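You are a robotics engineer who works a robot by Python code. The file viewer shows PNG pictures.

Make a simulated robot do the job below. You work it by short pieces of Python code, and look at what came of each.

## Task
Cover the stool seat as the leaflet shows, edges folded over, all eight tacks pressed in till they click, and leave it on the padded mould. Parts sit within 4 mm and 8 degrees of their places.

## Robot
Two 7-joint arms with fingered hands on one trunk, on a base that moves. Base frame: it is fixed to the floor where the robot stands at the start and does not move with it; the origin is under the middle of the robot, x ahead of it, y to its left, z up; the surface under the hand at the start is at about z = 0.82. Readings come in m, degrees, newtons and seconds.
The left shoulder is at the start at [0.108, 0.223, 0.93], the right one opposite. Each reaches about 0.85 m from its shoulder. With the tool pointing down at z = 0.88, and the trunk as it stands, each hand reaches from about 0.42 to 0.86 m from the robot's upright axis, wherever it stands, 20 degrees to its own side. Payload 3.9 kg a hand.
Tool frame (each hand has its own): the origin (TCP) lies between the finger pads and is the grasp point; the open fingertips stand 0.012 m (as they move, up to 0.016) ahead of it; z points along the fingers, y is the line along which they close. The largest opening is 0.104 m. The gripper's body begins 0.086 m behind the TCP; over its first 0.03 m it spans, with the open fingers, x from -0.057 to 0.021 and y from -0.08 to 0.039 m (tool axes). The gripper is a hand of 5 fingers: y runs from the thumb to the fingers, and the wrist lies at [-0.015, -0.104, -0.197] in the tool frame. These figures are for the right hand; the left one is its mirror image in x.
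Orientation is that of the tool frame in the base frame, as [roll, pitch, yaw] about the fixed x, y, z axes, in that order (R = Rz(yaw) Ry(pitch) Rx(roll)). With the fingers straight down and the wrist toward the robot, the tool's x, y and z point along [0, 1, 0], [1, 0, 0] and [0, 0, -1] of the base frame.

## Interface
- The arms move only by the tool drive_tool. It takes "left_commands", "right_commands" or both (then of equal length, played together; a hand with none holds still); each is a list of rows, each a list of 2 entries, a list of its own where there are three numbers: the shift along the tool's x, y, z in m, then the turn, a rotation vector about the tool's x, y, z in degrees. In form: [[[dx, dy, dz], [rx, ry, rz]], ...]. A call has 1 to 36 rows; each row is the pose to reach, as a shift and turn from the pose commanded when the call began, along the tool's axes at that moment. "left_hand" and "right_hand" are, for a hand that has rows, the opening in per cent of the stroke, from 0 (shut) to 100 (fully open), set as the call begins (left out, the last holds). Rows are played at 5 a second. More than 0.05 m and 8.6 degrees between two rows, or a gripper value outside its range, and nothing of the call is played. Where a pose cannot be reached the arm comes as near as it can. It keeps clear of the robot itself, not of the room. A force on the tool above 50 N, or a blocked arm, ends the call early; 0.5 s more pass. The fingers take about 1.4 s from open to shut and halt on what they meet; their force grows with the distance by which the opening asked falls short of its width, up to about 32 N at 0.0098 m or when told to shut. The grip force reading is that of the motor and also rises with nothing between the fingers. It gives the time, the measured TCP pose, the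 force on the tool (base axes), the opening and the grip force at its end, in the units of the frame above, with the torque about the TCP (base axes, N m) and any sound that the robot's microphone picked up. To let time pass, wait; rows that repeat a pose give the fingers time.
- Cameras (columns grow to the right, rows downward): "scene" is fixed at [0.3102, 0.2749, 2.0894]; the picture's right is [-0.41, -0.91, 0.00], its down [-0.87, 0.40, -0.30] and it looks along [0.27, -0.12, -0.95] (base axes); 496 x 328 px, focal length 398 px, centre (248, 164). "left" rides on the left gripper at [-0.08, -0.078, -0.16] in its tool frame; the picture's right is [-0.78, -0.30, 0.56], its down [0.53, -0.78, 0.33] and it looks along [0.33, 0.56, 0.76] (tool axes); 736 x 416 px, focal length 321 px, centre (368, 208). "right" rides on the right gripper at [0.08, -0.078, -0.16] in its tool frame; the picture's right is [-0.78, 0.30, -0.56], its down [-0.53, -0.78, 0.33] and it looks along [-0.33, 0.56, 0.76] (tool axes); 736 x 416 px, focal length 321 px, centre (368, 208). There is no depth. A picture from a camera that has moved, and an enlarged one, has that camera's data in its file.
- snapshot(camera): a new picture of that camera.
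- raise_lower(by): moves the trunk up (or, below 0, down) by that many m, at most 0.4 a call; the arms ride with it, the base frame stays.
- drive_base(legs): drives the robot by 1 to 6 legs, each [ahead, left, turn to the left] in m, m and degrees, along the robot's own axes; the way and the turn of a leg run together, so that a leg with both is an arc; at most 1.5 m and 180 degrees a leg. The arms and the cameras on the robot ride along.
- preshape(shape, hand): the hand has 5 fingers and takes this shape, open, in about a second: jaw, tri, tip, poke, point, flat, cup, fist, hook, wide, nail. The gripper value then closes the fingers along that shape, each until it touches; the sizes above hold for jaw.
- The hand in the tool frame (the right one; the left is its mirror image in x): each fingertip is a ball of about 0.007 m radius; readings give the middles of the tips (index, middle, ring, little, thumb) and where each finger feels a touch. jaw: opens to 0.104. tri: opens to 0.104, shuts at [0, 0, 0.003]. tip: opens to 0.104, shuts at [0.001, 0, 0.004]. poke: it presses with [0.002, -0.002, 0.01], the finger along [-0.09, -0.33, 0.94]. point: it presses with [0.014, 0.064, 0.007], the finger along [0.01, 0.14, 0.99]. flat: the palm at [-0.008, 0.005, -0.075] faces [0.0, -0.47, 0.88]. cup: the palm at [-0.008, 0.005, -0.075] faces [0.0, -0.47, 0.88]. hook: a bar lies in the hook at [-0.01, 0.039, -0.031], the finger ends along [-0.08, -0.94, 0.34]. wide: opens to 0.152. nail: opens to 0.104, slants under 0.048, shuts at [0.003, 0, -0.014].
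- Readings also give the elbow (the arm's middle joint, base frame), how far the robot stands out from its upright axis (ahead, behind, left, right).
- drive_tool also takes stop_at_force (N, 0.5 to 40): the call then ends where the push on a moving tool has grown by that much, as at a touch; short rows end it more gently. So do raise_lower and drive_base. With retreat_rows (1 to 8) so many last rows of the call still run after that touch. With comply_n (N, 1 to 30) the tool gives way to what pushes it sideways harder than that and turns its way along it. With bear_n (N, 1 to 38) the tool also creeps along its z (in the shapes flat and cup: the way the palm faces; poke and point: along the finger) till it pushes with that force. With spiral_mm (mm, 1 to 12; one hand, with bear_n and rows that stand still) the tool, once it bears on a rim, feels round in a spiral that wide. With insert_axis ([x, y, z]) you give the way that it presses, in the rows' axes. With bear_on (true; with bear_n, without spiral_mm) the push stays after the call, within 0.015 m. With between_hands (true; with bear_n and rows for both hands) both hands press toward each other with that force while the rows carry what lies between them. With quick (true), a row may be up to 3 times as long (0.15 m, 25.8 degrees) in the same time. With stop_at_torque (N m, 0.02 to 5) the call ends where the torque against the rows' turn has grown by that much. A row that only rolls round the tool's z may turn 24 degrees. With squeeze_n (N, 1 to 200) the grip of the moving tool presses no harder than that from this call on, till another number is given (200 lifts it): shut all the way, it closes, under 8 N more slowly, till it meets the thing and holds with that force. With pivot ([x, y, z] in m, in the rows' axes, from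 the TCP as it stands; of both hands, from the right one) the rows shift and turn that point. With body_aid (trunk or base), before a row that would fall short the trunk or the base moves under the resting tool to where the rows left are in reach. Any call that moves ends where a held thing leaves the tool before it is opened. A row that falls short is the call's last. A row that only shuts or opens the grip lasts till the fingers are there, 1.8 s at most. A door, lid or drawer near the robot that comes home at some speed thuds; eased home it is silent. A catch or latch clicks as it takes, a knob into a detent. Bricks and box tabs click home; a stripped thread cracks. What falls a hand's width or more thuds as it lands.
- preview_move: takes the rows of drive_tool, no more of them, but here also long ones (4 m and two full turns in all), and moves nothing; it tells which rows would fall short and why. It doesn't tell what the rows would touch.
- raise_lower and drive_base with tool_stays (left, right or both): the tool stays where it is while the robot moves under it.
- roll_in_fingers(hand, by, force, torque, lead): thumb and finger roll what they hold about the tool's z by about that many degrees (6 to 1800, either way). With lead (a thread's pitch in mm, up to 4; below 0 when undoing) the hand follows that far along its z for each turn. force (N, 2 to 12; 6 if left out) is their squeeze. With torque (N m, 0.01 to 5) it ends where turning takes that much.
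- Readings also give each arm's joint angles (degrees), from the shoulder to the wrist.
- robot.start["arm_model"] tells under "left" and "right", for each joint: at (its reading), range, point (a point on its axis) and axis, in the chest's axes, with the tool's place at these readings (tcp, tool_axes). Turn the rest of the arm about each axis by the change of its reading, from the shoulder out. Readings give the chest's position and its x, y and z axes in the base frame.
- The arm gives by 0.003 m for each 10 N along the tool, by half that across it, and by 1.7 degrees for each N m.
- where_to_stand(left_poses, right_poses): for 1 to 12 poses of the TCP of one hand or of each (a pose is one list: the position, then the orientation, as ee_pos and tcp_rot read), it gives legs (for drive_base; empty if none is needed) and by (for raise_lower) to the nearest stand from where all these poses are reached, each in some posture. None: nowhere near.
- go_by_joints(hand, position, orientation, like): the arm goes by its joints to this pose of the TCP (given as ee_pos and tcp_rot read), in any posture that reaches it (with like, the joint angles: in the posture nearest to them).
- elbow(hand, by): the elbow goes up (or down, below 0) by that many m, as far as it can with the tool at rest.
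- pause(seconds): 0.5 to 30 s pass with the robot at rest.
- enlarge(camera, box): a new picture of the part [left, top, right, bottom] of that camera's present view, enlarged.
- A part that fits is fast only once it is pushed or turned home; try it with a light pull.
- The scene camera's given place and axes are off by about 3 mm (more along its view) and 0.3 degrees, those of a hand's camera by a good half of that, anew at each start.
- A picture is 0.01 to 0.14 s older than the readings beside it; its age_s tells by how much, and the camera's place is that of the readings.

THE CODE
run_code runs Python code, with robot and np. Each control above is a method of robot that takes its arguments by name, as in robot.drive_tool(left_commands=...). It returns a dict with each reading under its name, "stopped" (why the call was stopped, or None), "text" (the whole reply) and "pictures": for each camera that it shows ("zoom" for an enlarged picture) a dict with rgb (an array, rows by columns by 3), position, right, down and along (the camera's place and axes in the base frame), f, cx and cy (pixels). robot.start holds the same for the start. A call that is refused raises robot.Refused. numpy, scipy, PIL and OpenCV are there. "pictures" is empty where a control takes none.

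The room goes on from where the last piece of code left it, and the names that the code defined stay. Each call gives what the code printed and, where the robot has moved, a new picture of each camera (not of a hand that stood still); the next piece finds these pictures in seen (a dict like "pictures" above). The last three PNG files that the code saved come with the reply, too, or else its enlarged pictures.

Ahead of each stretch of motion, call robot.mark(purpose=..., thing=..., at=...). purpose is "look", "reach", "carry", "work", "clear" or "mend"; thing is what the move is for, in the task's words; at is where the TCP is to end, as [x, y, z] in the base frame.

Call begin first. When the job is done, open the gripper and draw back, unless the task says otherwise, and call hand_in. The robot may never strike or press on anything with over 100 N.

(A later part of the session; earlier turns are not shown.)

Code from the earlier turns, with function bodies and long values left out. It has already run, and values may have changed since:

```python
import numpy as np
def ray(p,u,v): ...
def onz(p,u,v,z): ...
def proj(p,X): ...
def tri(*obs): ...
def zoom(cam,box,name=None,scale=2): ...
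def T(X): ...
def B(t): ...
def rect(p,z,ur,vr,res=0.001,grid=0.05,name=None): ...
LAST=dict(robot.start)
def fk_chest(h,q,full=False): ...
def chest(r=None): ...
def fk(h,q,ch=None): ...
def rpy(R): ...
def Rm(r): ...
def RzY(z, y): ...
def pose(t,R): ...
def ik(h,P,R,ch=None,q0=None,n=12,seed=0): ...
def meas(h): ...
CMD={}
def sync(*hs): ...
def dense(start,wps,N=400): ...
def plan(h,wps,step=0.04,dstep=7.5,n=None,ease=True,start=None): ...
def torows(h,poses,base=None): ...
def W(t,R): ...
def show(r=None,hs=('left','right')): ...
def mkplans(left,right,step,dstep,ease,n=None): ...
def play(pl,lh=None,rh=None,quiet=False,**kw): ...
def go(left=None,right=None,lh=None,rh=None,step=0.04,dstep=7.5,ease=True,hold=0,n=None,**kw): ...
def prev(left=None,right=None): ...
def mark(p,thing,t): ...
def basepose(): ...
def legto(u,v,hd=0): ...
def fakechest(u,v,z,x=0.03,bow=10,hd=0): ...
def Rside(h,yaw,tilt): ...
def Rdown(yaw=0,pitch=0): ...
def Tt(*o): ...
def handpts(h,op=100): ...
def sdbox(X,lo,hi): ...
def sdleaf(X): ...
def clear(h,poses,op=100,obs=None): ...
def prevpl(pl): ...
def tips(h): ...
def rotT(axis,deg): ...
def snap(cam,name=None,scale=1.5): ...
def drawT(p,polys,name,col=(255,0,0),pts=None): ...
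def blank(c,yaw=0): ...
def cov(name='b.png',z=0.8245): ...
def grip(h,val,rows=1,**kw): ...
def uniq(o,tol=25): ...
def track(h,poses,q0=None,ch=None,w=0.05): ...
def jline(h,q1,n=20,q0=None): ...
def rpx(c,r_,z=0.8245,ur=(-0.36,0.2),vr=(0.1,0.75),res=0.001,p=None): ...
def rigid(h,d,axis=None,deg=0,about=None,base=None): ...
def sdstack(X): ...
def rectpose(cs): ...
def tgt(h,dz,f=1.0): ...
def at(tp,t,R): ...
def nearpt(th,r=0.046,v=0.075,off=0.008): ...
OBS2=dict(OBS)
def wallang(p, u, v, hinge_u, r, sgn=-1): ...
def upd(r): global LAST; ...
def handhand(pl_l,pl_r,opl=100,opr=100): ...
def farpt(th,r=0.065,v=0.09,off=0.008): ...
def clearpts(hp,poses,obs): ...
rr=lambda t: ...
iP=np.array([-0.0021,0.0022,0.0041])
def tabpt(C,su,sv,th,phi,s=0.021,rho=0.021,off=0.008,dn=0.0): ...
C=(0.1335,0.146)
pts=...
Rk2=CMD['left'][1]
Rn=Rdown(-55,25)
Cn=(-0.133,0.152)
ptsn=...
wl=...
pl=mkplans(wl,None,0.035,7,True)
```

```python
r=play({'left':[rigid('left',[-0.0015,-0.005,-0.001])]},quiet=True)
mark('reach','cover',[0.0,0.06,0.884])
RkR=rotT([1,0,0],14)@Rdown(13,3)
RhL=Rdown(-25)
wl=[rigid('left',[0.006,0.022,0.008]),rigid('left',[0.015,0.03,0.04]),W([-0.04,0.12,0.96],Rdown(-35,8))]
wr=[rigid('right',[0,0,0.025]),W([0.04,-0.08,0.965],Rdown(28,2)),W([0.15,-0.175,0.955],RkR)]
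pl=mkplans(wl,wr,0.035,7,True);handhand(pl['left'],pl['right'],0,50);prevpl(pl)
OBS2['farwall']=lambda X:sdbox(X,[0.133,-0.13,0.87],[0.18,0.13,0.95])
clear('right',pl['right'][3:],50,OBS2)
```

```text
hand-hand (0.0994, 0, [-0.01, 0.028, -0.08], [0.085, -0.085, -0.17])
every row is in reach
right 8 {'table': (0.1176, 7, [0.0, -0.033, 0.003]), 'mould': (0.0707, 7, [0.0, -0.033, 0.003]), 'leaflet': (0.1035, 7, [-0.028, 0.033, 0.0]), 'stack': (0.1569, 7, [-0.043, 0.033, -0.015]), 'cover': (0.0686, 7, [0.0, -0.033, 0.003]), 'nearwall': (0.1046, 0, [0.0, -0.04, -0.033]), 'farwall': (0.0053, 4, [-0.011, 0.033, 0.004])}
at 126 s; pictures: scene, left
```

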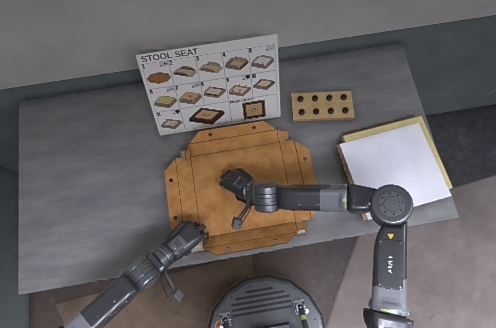

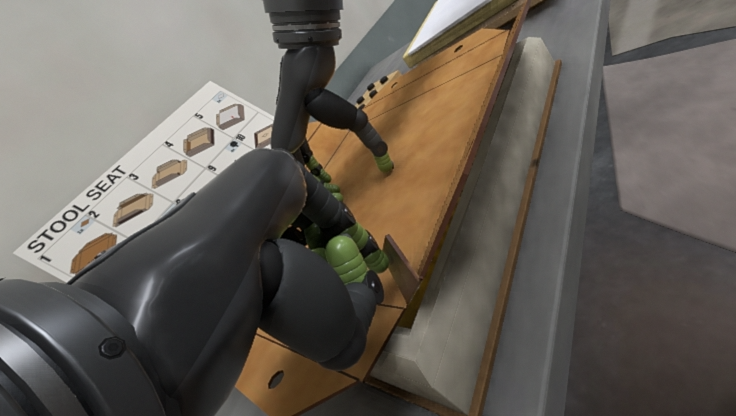

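```python
wr=[rigid('right',[0,0,0.025]),W([0.04,-0.085,0.975],Rdown(28,2)),W([0.15,-0.18,0.96],RkR)]
pL=plan('left',wl,0.02,5);pR=[CMD['right']]*2+plan('right',wr,0.035,7)
n=max(len(pL),len(pR));pl={'left':pL+[pL[-1]]*(n-len(pL)),'right':pR+[pR[-1]]*(n-len(pR))}
r=play(pl,quiet=True)
r=upd(robot.preshape(shape='jaw',hand='left'))
r=upd(robot.preshape(shape='poke',hand='right'));sync();show(r)
Za=zoom('scene',[130,105,345,300],'b.png')
```

```text
t=132.5 stopped: None
  left T [-0.0409  0.1203  0.9614] dcmd [0. 0. 0.] 0.0deg F [ 0.1  0.  -0.6] M [ 0.01  0.04 -0.02] w 0.0967 g 0.2 q [ 75  56 -66 121  63 -62  30]
  right T [ 0.1484 -0.1791  0.9606] dcmd [0. 0. 0.] 0.0deg F [ 1.2 -0.9 -0.5] M [0.02 0.04 0.01] w 0.0002 g 0.1 q [  99   37  -98   73  -94   42 -148]
at 133 s; pictures: scene, right, left, b.png
```

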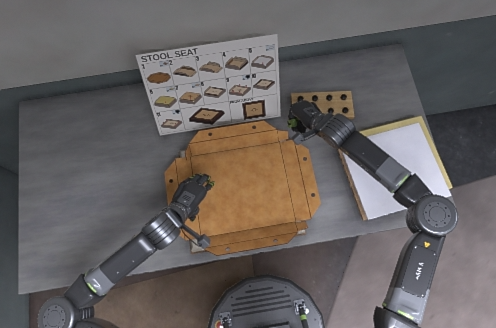

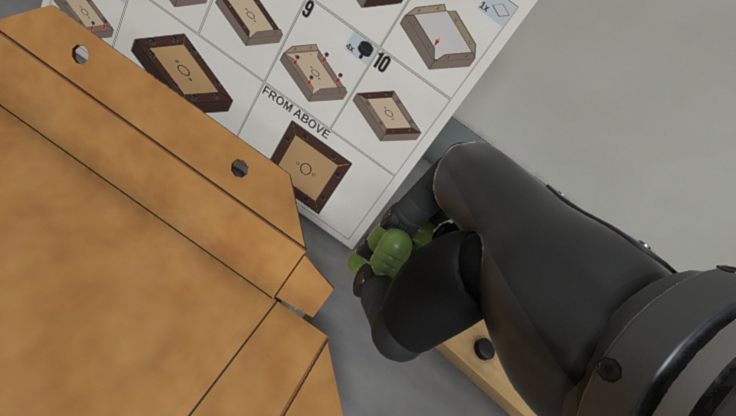

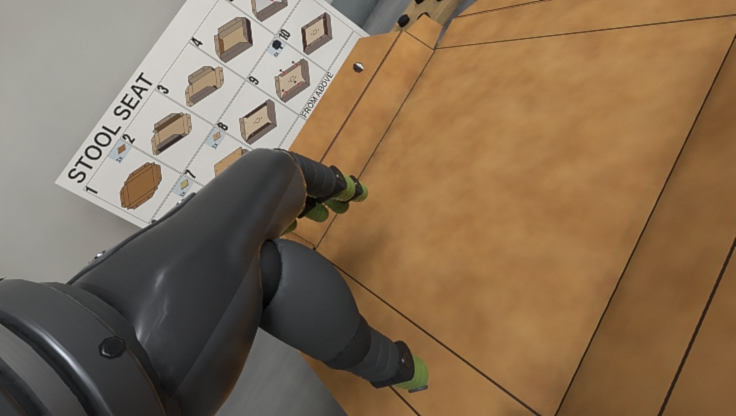

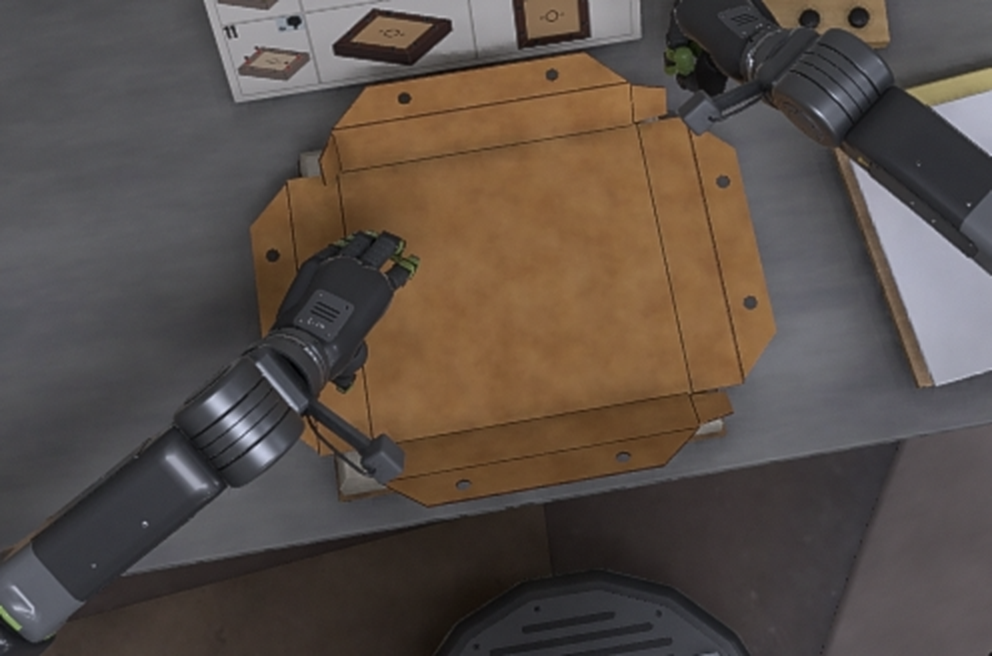

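```python
L,R_=seen['left'],seen['right']
print('FR',T(onz(Za,637,124,0.873)),T(onz(R_,275,299,0.873)),T(onz(L,435,49,0.873)))
print('FL',T(onz(Za,340,173,0.873)),T(onz(L,316,248,0.873)))
print('NR',T(onz(Za,691,393,0.873)))
hs=np.array([T(onz(Za,u,v,0.873)) for u,v in((723,181),(273,255),(750,302))]);print(hs)
print('far',wallang(Za,552,75,0.135,0.070,1),wallang(Za,404,98,0.132,0.070,1))
print('near',wallang(Za,624,457,-0.131,0.070),wallang(Za,463,485,-0.134,0.070))
print(Tt((R_,240,168),(L,358,68)),Tt((R_,275,299),(L,435,49)))
```

```text
FR [ 0.1339 -0.1514  0.873 ] [ 0.1339 -0.1436  0.873 ] [ 0.131  -0.1473  0.873 ]
FL [0.1316 0.1391 0.873 ] [0.1293 0.1417 0.873 ]
NR [-0.1314 -0.1507  0.873 ]
[[ 0.063  -0.2217  0.873 ]
 [ 0.0611  0.2112  0.873 ]
 [-0.0572 -0.2219  0.873 ]]
far [(55.3, [0.1748, -0.0739, 0.9296]), (-10.6, [0.2038, -0.08, 0.8591])] [(51.0, [0.1761, 0.0661, 0.9264]), (-6.3, [0.2016, 0.0682, 0.8644])]
near [(42.4, [-0.1827, -0.0758, 0.9192]), (-53.9, [-0.1722, -0.0847, 0.8155])] [(45.0, [-0.1835, 0.0651, 0.9215]), (-56.5, [-0.1726, 0.0687, 0.8137])]
(array([ 0.1743, -0.0698,  0.9282]), [0.0021, 0.0021]) (array([ 0.1315, -0.145 ,  0.8745]), [0.0022, 0.0022])
at 133 s; pictures: none, as the robot has not moved
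```

```python
iPR=np.array([0.0021,0.0022,0.0041]);print(LAST['right_fingertips'][0])
C=(0.132,-0.147)
pts=[[0.174,-0.171,0.915],[0.170,-0.170,0.888]]+[tabpt(C,1,-1,56+min(max(p,0),60)*0.12,p) for p in(-12,15,40,65,90,115,135,150,158)]
wl=[W([-0.008,0.06,0.925],RhL),W([0.0,0.045,0.889],RhL)]
wr=[at(iPR,pts[0],RkR),at(iPR,pts[1],RkR)]
mark('reach','cover',pts[1])
r=go(left=wl,right=wr,step=0.02,lh=85)
r=go(left=[rigid('left',[0,0,-0.0075])],step=0.003,ease=False)
sync('right')
mark('work','cover',pts[-1])
r=play({'right':[at(iPR,p,RkR) for p in pts[2:]]})
Za=zoom('scene',[235,105,335,171],'b.png');pr=snap('right','a.png')
```

```text
[0.0016, 0.0032, 0.0036]
t=135.3 stopped: None
  left T [-0.0008  0.0457  0.8885] dcmd [-0.8  0.7 -0.5] 0.3deg F [-0.6 -1.  -0.1] M [ 0.01 -0.01 -0.04] w 0.0903 g 0.1 q [ 75  35 -75 106  50 -71  46]
  right T [ 0.1688 -0.1742  0.8912] dcmd [ 0.7 -0.7 -0. ] 0.2deg F [-0.2  0.6  0.3] M [-0.    0.01  0.  ] w 0.0002 g 0.0 q [  93   32 -100   66  -94   36 -152]
  > left joints allow a turn about the tool's z of: [190.0, -140.0]
  > right joints allow a turn about the tool's z of: [90.0, -10.0]
t=136.4 stopped: None
  left T [0.0006 0.0456 0.8833] dcmd [0.6 0.6 1.8] 0.5deg F [-0.6  1.2  3.6] M [-0.05 -0.17  0.  ] w 0.0895 g 0.0 q [ 74  35 -75 106  49 -70  46]
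  > left_touch: [-, [0.0079, 0.0519, 0.0118], -, -, -]
  > left joints allow a turn about the tool's z of: [190.0, -140.0]
t=138.9 stopped: None
  right T [ 0.1254 -0.1345  0.9024] dcmd [-0.5 -0.5  0.5] 0.5deg F [-0.3 -0.7  0. ] M [-0.   -0.02  0.03] w 0.0002 g 0.2 q [  95   35 -102   80 -108   38 -131]
  > left_touch: [-, [0.0081, 0.0542, 0.0119], -, -, -]
  > right_touch: [[0.0056, 0.0009, 0.0102], -, -, -, -]
  > right joints allow a turn about the tool's z of: [110.0, -10.0]
at 140 s; pictures: scene, right, left, b.png, a.png
```

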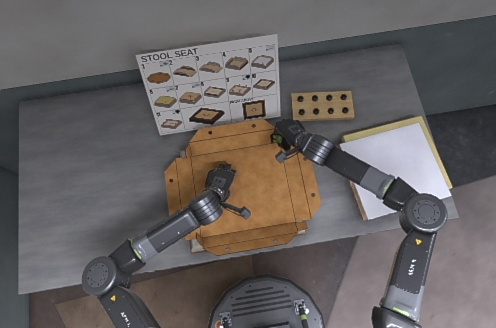

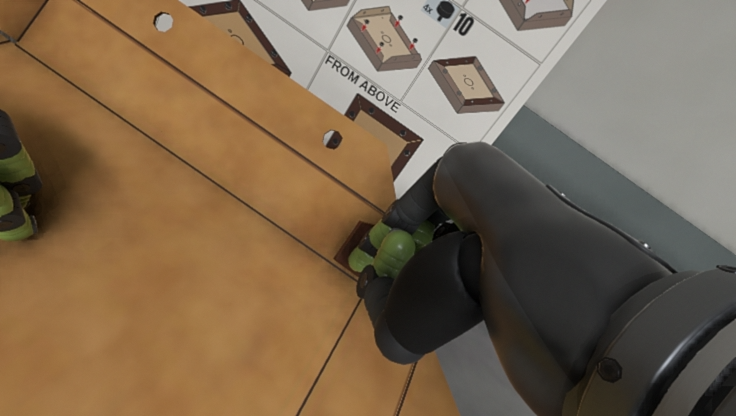

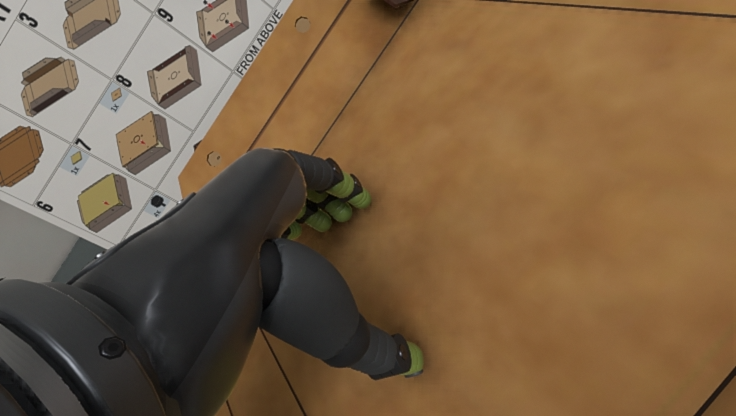

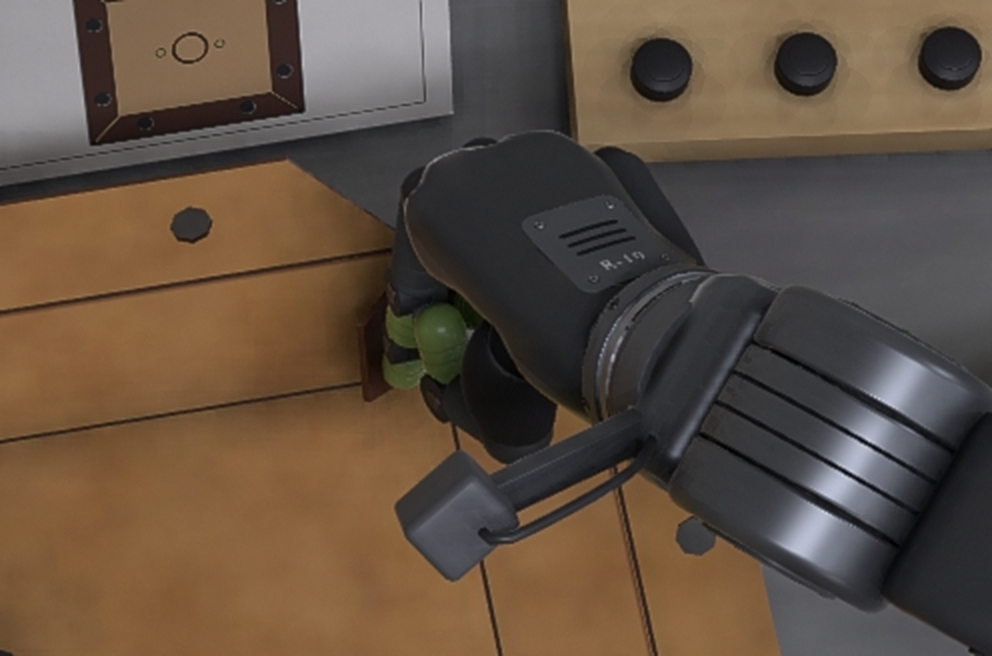

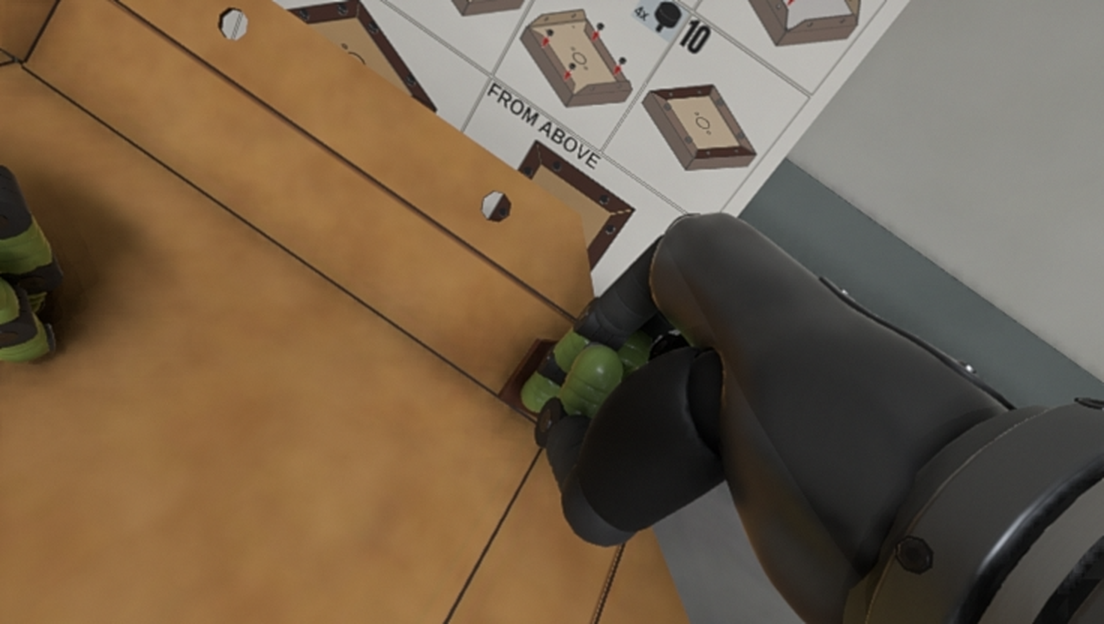

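```python
RnR=Rdown(52,22)
Cn=(-0.134,-0.147)
ptsn=[[-0.184,-0.171,0.915],[-0.179,-0.170,0.887]]+[tabpt(Cn,-1,-1,45+min(max(p,0),60)*0.12,p) for p in(-15,15,40,65,90,115,135,150,160)]
ptsn[2][0]-=0.004;ptsn[2][2]=0.884
ptsn[-1][1]+=0.002
wr=[at(iPR,[0.118,-0.155,0.903],RkR),at(iPR,[0.11,-0.185,0.915],RkR),at(iPR,[-0.02,-0.21,0.95],Rdown(35,12)),at(iPR,[-0.165,-0.19,0.94],RnR),at(iPR,ptsn[0],RnR),at(iPR,ptsn[1],RnR)]
pl=mkplans(None,wr,0.035,7,True);prevpl(pl);prev(right=wr+[at(iPR,p,RnR) for p in ptsn[2:]])
clear('right',pl['right'],0,{'stack':sdstack});handhand([CMD['left']],[at(iPR,p,RnR) for p in ptsn],85,0)
mark('reach','cover',ptsn[1])
r=play(pl)
Za=zoom('scene',[130,105,345,300],'b.png')
```

```text
right hand would fall short: row 12 (row 12: joint 4 at its end (1 is at the shoulder); short by 0.005 m and 0.0 degrees; another posture of the arm reaches the last pose; with body_aid the robot looks for a place from which the rows are in reach)
every row is in reach
right fingertips at the last pose, as now bent (base frame): [[0.432, 0.085, 0.899], [0.418, 0.061, 0.943], [0.422, 0.044, 0.949], [0.426, 0.032, 0.956], [0.411, 0.075, 0.938]]
right 14 {'stack': (0.1011, 2, [-0.043, 0.007, -0.015])}
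hand-hand (0.1109, 10, [-0.085, -0.085, -0.17], [0.01, 0.028, -0.08])
t=143.5 stopped: None
  right T [-0.1803 -0.178   0.9274] dcmd [-0.8 -3.8 37.4] 0.2deg F [-0.2 -0.3 -0.3] M [0.04 0.01 0.01] w 0.0002 g 0.0 q [ 126   82 -140  143 -127   18 -153]
  > left_touch: [-, [0.0082, 0.0519, 0.0115], -, -, -]
  > right hand out of reach, approached as far as the arm can: row 12 (row 12: joint 4 at its end (1 is at the shoulder); short by 0.005 m and 0.0 degrees)
  > right joints allow a turn about the tool's z of: [0.0, 0.0]
at 143 s; pictures: scene, right, b.png
```

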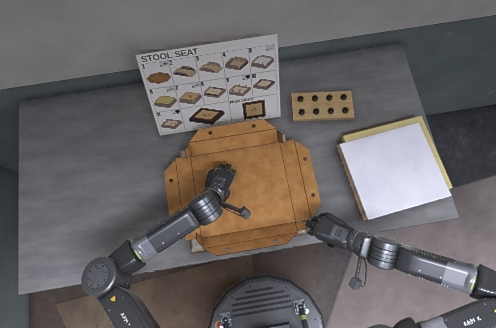

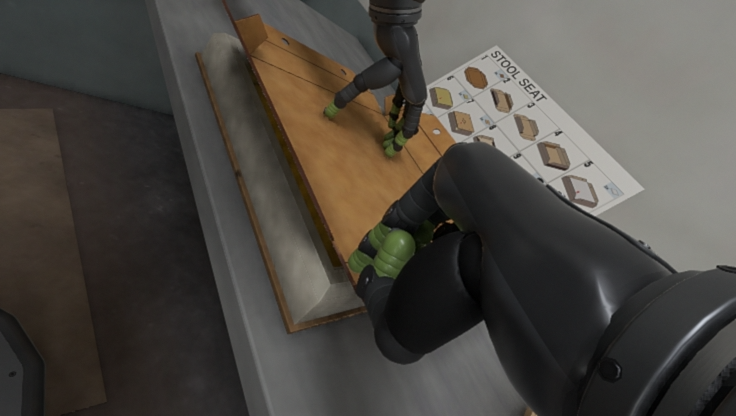

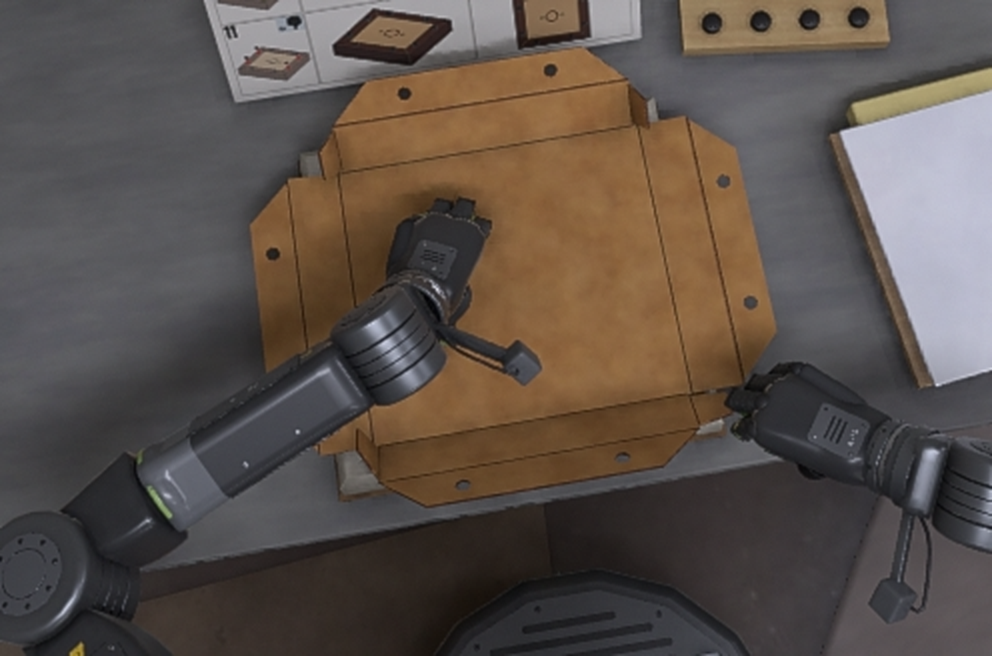

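```python
def play(pl,lh=None,rh=None,quiet=False,check=True,**kw):
    n=len(next(iter(pl.values())));k=int(np.ceil(n/36));m=int(np.ceil(n/k))
    for i in range(0,n,m):
        a={h+'_commands':torows(h,p[i:i+m]) for h,p in pl.items()}
        if check:
            t=robot.preview_move(**a)['text']
            if 'fall short' in t: raise RuntimeError(t)
        if lh is not None:a['left_hand']=lh
        if rh is not None:a['right_hand']=rh
        r=upd(robot.drive_tool(**a,**kw))
        for h,p in pl.items(): CMD[h]=p[i:i+m][-1]
        bad=r['stopped'] or 'out of reach' in r['text']
        if bad: break
    if not quiet or bad: show(r,tuple(pl))
    if bad or 'bear_n' in kw or 'comply_n' in kw: sync(*pl)
    return r
sync('right')
RnR=Rdown(59,22)
r=go(right=[at(iPR,[-0.182,-0.172,0.905],RnR),at(iPR,ptsn[1],RnR)],step=0.015,ease=False)
mark('work','cover',ptsn[-1])
r=play({'right':[at(iPR,p,RnR) for p in ptsn[2:]]})
Za=zoom('scene',[255,190,355,256],'b.png');pr=snap('right','a.png')
```

```text
Traceback (most recent call last):
  File "code72", line 20, in <module>
    r=go(right=[at(iPR,[-0.182,-0.172,0.905],RnR),at(iPR,ptsn[1],RnR)],step=0.015,ease=False)
  File "code13", line 80, in go
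    return play(pl,lh,rh,**kw)
  File "code72", line 8, in play
    if 'fall short' in t: raise RuntimeError(t)
                          ^^^^^^^^^^^^^^^^^^^^^
RuntimeError: right hand would fall short: row 2 (row 2: joint 3, 7 at its end (1 is at the shoulder); short by 0.012 m and 2.0 degrees; another posture of the arm reaches the last pose; with body_aid the robot looks for a place from which the rows are in reach)
right fingertips at the last pose, as now bent (base frame): [[0.376, 0.053, 0.884], [0.367, 0.029, 0.929], [0.373, 0.013, 0.935], [0.379, 0.002, 0.941], [0.359, 0.042, 0.924]]
at 143 s; pictures: scene
```

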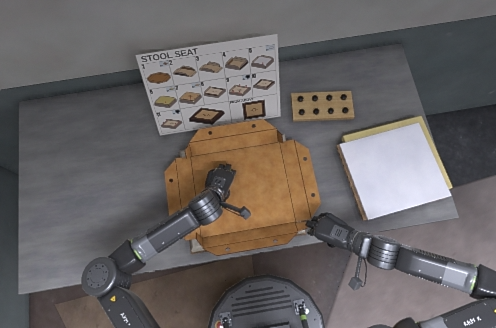

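```python
for yaw,pit in((52,22),(50,12),(45,10),(55,10),(45,0)):
    Rq=Rdown(yaw,pit)
    pl={'right':plan('right',[at(iPR,[-0.182,-0.172,0.905],Rq),at(iPR,ptsn[1],Rq)],0.015,5,ease=False)+[at(iPR,p,Rq) for p in ptsn[2:]]}
    print(yaw,pit,end=' ');prevpl(pl)
```

```text
52 22 every row is in reach
50 12 every row is in reach
45 10 right hand would fall short: row 2, 3, 4, 5 (row 2: joint 4 at its end (1 is at the shoulder); short by 0.006 m and 5.0 degrees; another posture of the arm reaches the last pose; with body_aid the robot looks for a place from which the rows are in reach)
55 10 every row is in reach
45 0 right hand would fall short: row 2 (row 2: joint 4 at its end (1 is at the shoulder); short by 0.004 m and 4.0 degrees; another posture of the arm reaches the last pose; with body_aid the robot looks for a place from which the rows are in reach)
at 143 s; pictures: scene
```

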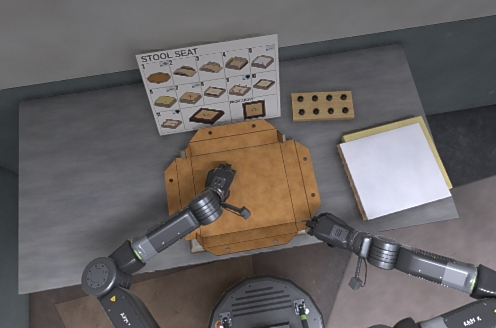

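```python
RnR=Rdown(52,22)
mark('work','cover',ptsn[-1])
pl={'right':plan('right',[at(iPR,[-0.182,-0.172,0.905],RnR),at(iPR,ptsn[1],RnR)],0.015,5,ease=False)+[at(iPR,p,RnR) for p in ptsn[2:]]}
r=play(pl)
Za=zoom('scene',[255,190,355,256],'b.png');pr=snap('right','a.png')
```

```text
t=146.4 stopped: None
  right T [-0.1357 -0.134   0.8991] dcmd [ 0.1 -1.9 -2.5] 0.4deg F [-2.  -0.9 -1. ] M [ 0.02 -0.    0.04] w 0.0002 g 0.2 q [  94   68 -111  136 -146   23 -132]
  > left_touch: [-, [0.0074, 0.0522, 0.0123], -, -, -]
  > right_touch: [[-0.0021, 0.0091, 0.003], -, -, -, -]
  > right joints allow a turn about the tool's z of: [20.0, -20.0]
at 146 s; pictures: scene, right, b.png, a.png
```

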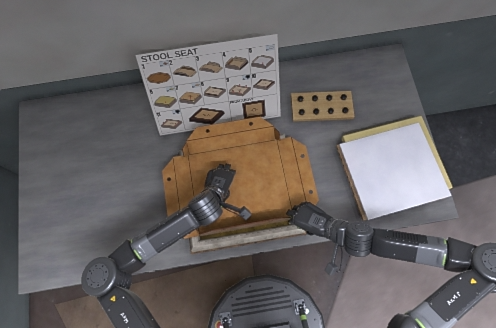

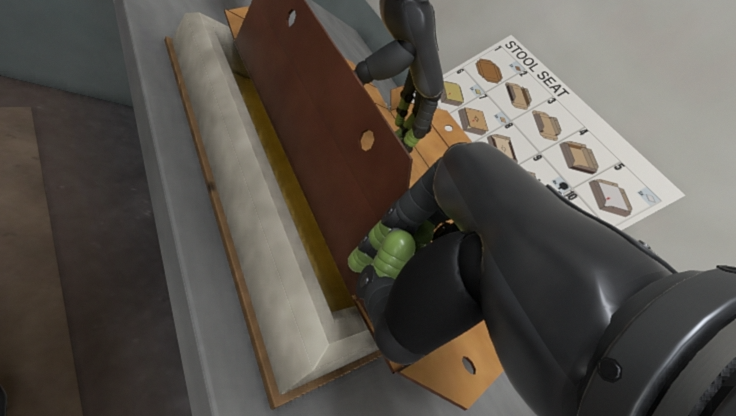

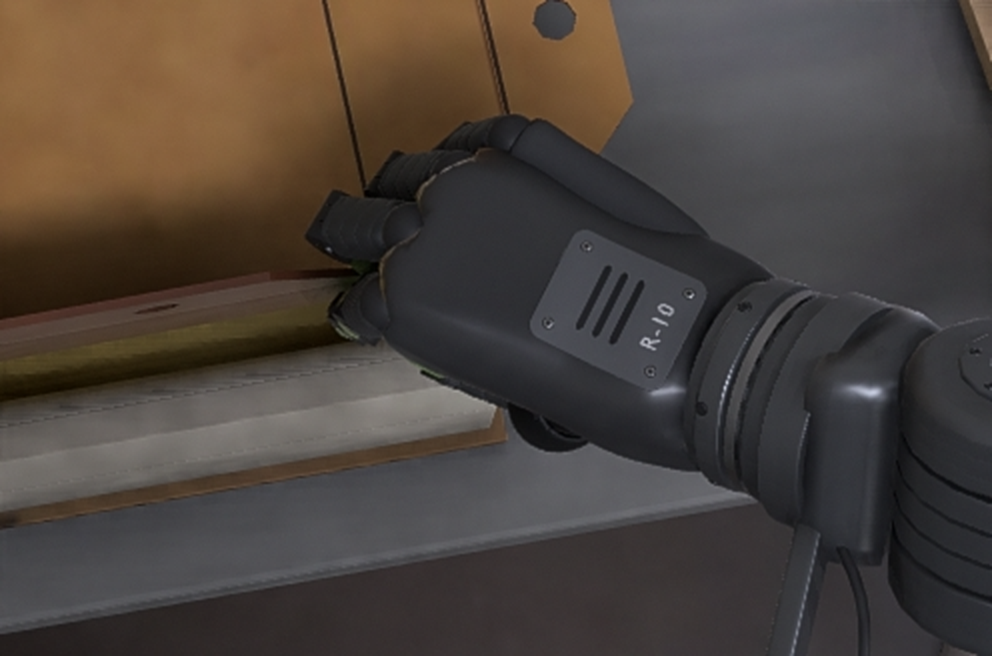

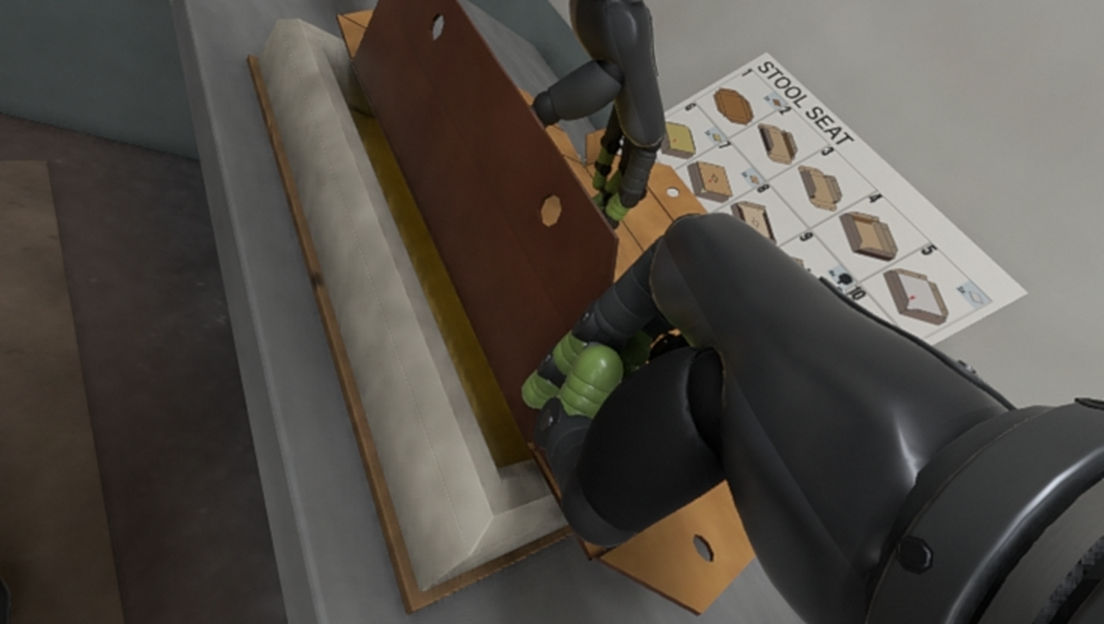

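```python
Zb=zoom('scene',[130,105,345,300],'a.png')
sync('right')
mark('mend','cover',[-0.185,-0.175,0.905])
r=go(right=[at(iPR,[-0.16,-0.14,0.893],RnR),at(iPR,[-0.18,-0.165,0.893],RnR),at(iPR,[-0.183,-0.175,0.893],RnR)],step=0.012)
Za=zoom('scene',[130,105,345,300],'b.png');pr=zoom('right',[200,130,500,380],'c.png',1.5)
```

```text
t=149.1 stopped: None
  right T [-0.1831 -0.1765  0.8962] dcmd [0.4 2.6 0.2] 0.4deg F [ 0.3  1.2 -0.2] M [0.04 0.   0.  ] w 0.0002 g 0.0 q [  98   83 -118  142 -136   19 -150]
  > left_touch: [-, [0.0079, 0.0529, 0.0126], -, -, -]
  > right joints allow a turn about the tool's z of: [0.0, 0.0]
at 149 s; pictures: scene, right, a.png, b.png, c.png
```

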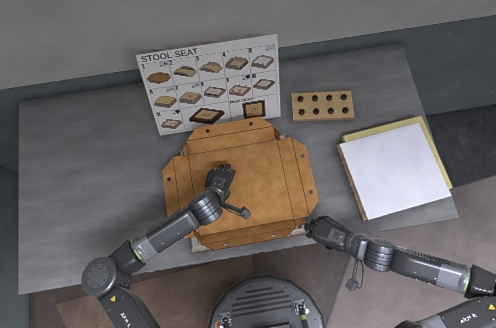

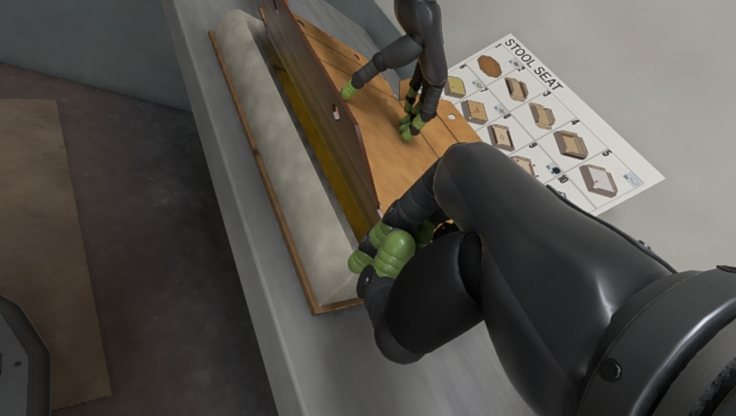

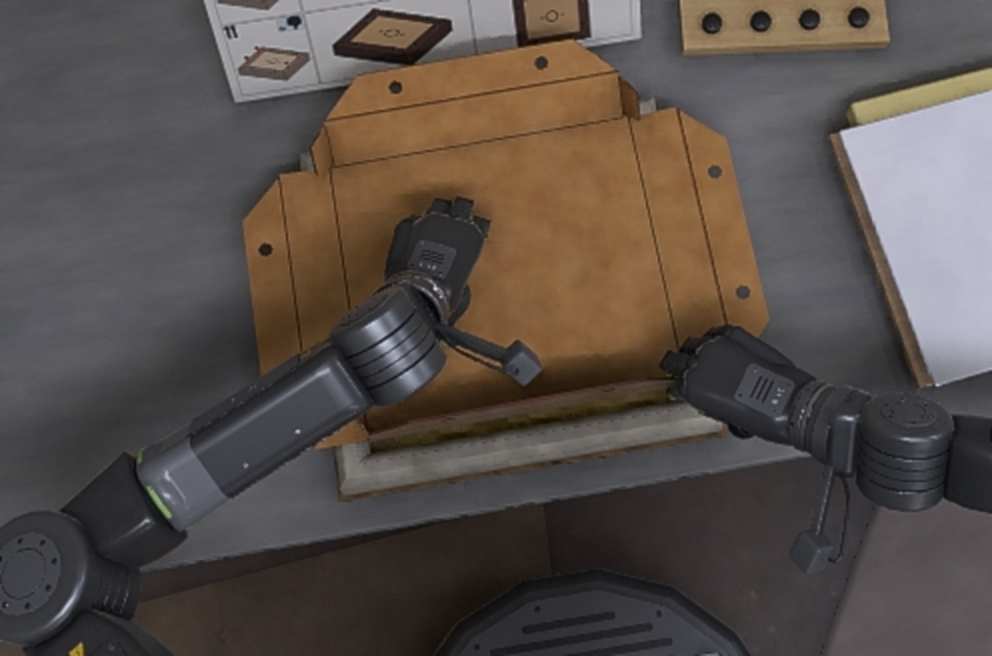

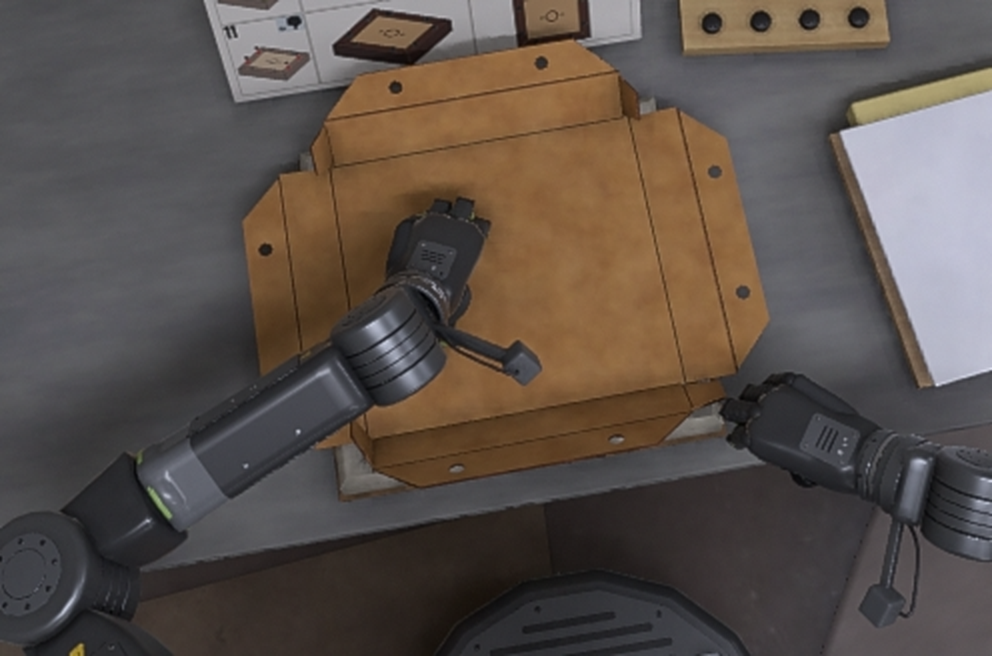

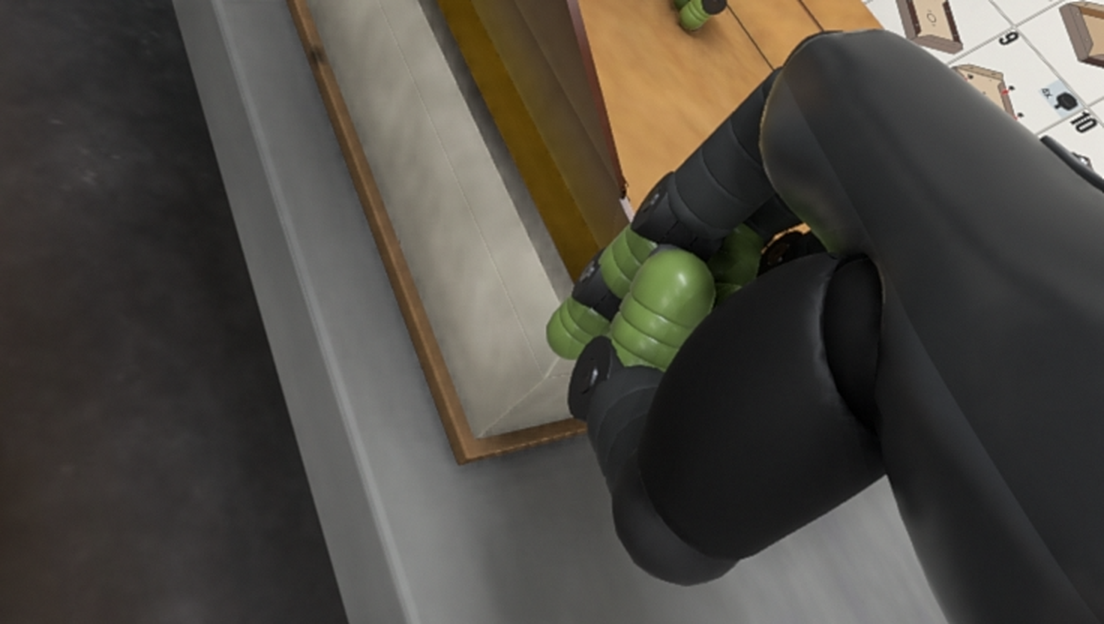

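```python
cs=np.array([T(onz(Za,u,v,0.873)) for u,v in((628,116),(331,168),(366,440),(684,383))]);print(cs,rectpose(cs))
print('near',wallang(Za,616,439,cs[3,0],0.070))
Cn=np.array([cs[3,0]-0.002,cs[3,1]+0.004])
P_=lambda du,l,z:[Cn[0]+du,Cn[1]-l,z]
sync('right')
pts=[P_(-0.04,0.027,0.888),P_(-0.025,0.026,0.886),P_(-0.012,0.026,0.886),P_(-0.002,0.026,0.887),P_(0.006,0.024,0.888),P_(0.012,0.02,0.89),P_(0.016,0.014,0.892)]
hl=rigid('left',[0,0,-0.0015])
r=play({'right':[at(iPR,p,RnR) for p in pts],'left':[hl]*len(pts)})
print(tips('right')[0])
Za=zoom('scene',[255,190,355,256],'b.png');pr=zoom('right',[200,130,500,380],'c.png',1.5)
```

```text
[[ 0.1435 -0.1444  0.873 ]
 [ 0.138   0.147   0.873 ]
 [-0.1247  0.1471  0.873 ]
 [-0.1214 -0.1462  0.873 ]] (array([0.0088, 0.0009, 0.873 ]), np.float64(0.19280673795330514), np.float64(0.8590762020486007), np.float64(0.2638170683491587), np.float64(0.2923687606754837))
near [(49.3, [-0.1671, -0.0713, 0.9251]), (-62.4, [-0.1538, -0.0808, 0.81])]
t=150.9 stopped: None
  right T [-0.1075 -0.1614  0.8944] dcmd [ 0.4 -1.1 -0.6] 0.4deg F [-1.5 -0.4  0.1] M [ 0.02 -0.01  0.02] w 0.0002 g 0.0 q [ 102   70 -119  129 -132   15 -147]
  left T [0.0007 0.0459 0.8823] dcmd [0.7 0.9 2.3] 0.7deg F [-0.5  1.3  5.4] M [-0.04 -0.22  0.08] w 0.0871 g 0.2 q [ 74  35 -75 106  49 -70  46]
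  > left_touch: [-, [0.0078, 0.0533, 0.0114], -, -, -]
  > right_touch: [[0.006, 0.0109, -0.0144], -, -, -, -]
  > left joints allow a turn about the tool's z of: [190.0, -140.0]
  > right joints allow a turn about the tool's z of: [350.0, 0.0]
[-0.1101 -0.1594  0.8915]
at 151 s; pictures: scene, right, b.png, c.png
```

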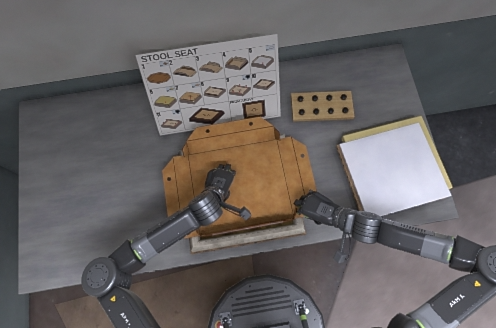

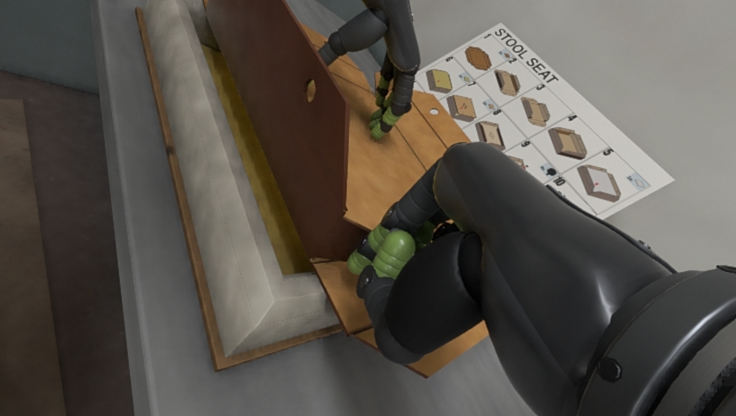

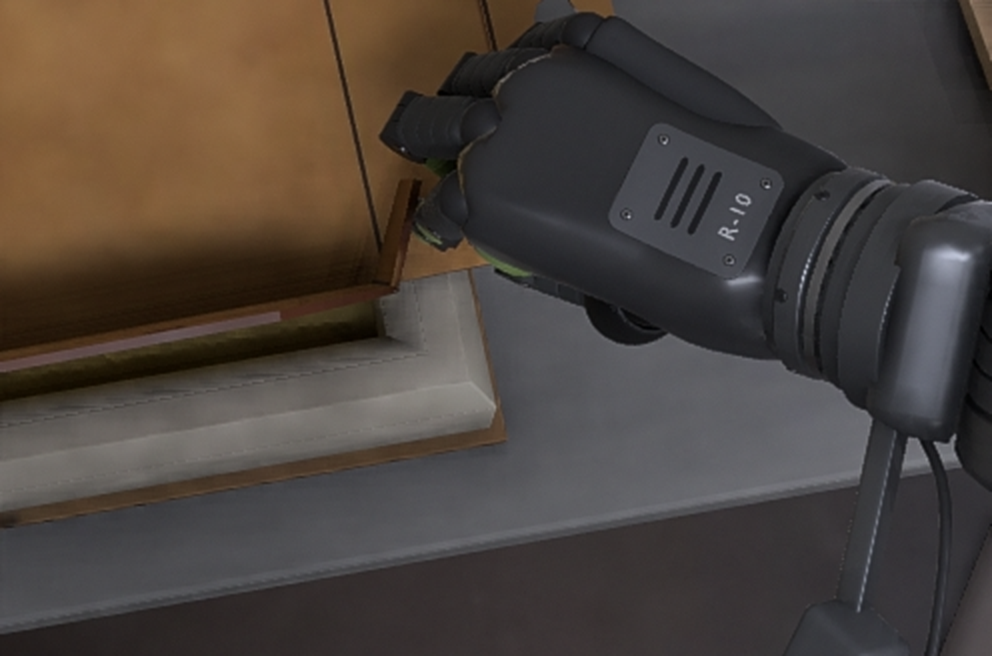

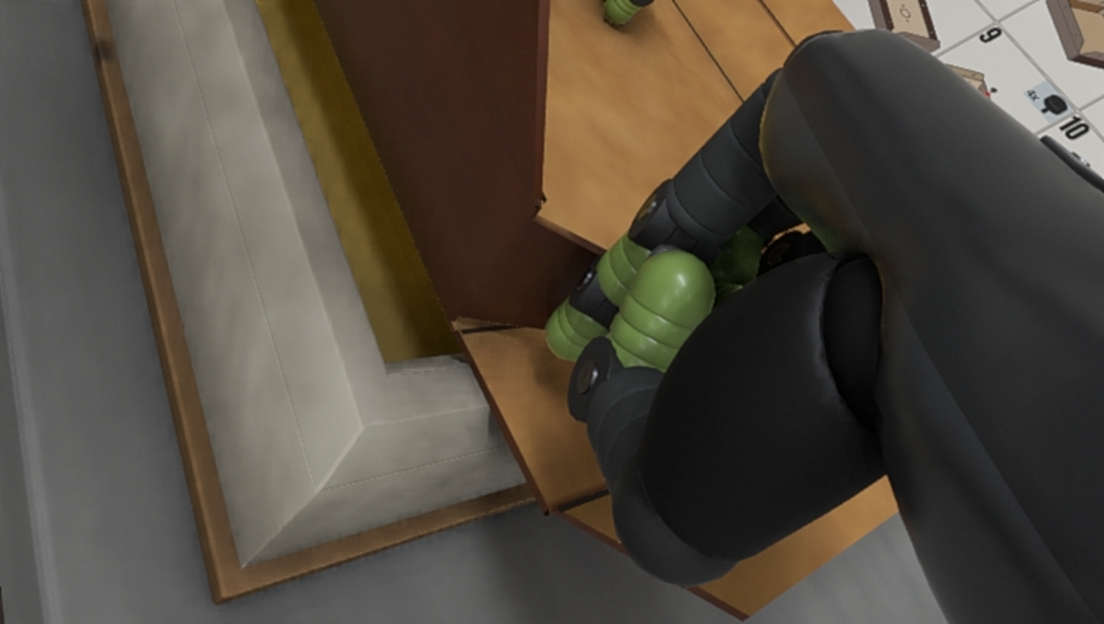

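```python
pts=[P_(0.018,0.007,0.894),P_(0.017,-0.002,0.896),P_(0.014,-0.010,0.897),P_(0.010,-0.017,0.897)]
mark('work','cover',pts[-1])
r=play({'right':[at(iPR,p,RnR) for p in pts]})
Za=zoom('scene',[255,190,355,256],'b.png');pr=zoom('right',[200,130,500,380],'c.png',1.5)
Zb=zoom('scene',[130,105,345,300],'a.png')
```

```text
t=152.6 stopped: None
  right T [-0.1139 -0.1296  0.8988] dcmd [ 0.1 -0.3 -1.2] 0.3deg F [-0.3 -0.8 -0.2] M [-0.01 -0.01  0.02] w 0.0002 g 0.0 q [  94   66 -110  131 -141   22 -137]
  > left_touch: [-, [0.0073, 0.0532, 0.0121], -, -, -]
  > right_touch: [[0.0073, 0.0036, 0.0071], -, -, -, -]
  > right joints allow a turn about the tool's z of: [350.0, -20.0]
at 153 s; pictures: scene, right, b.png, c.png, a.png
```

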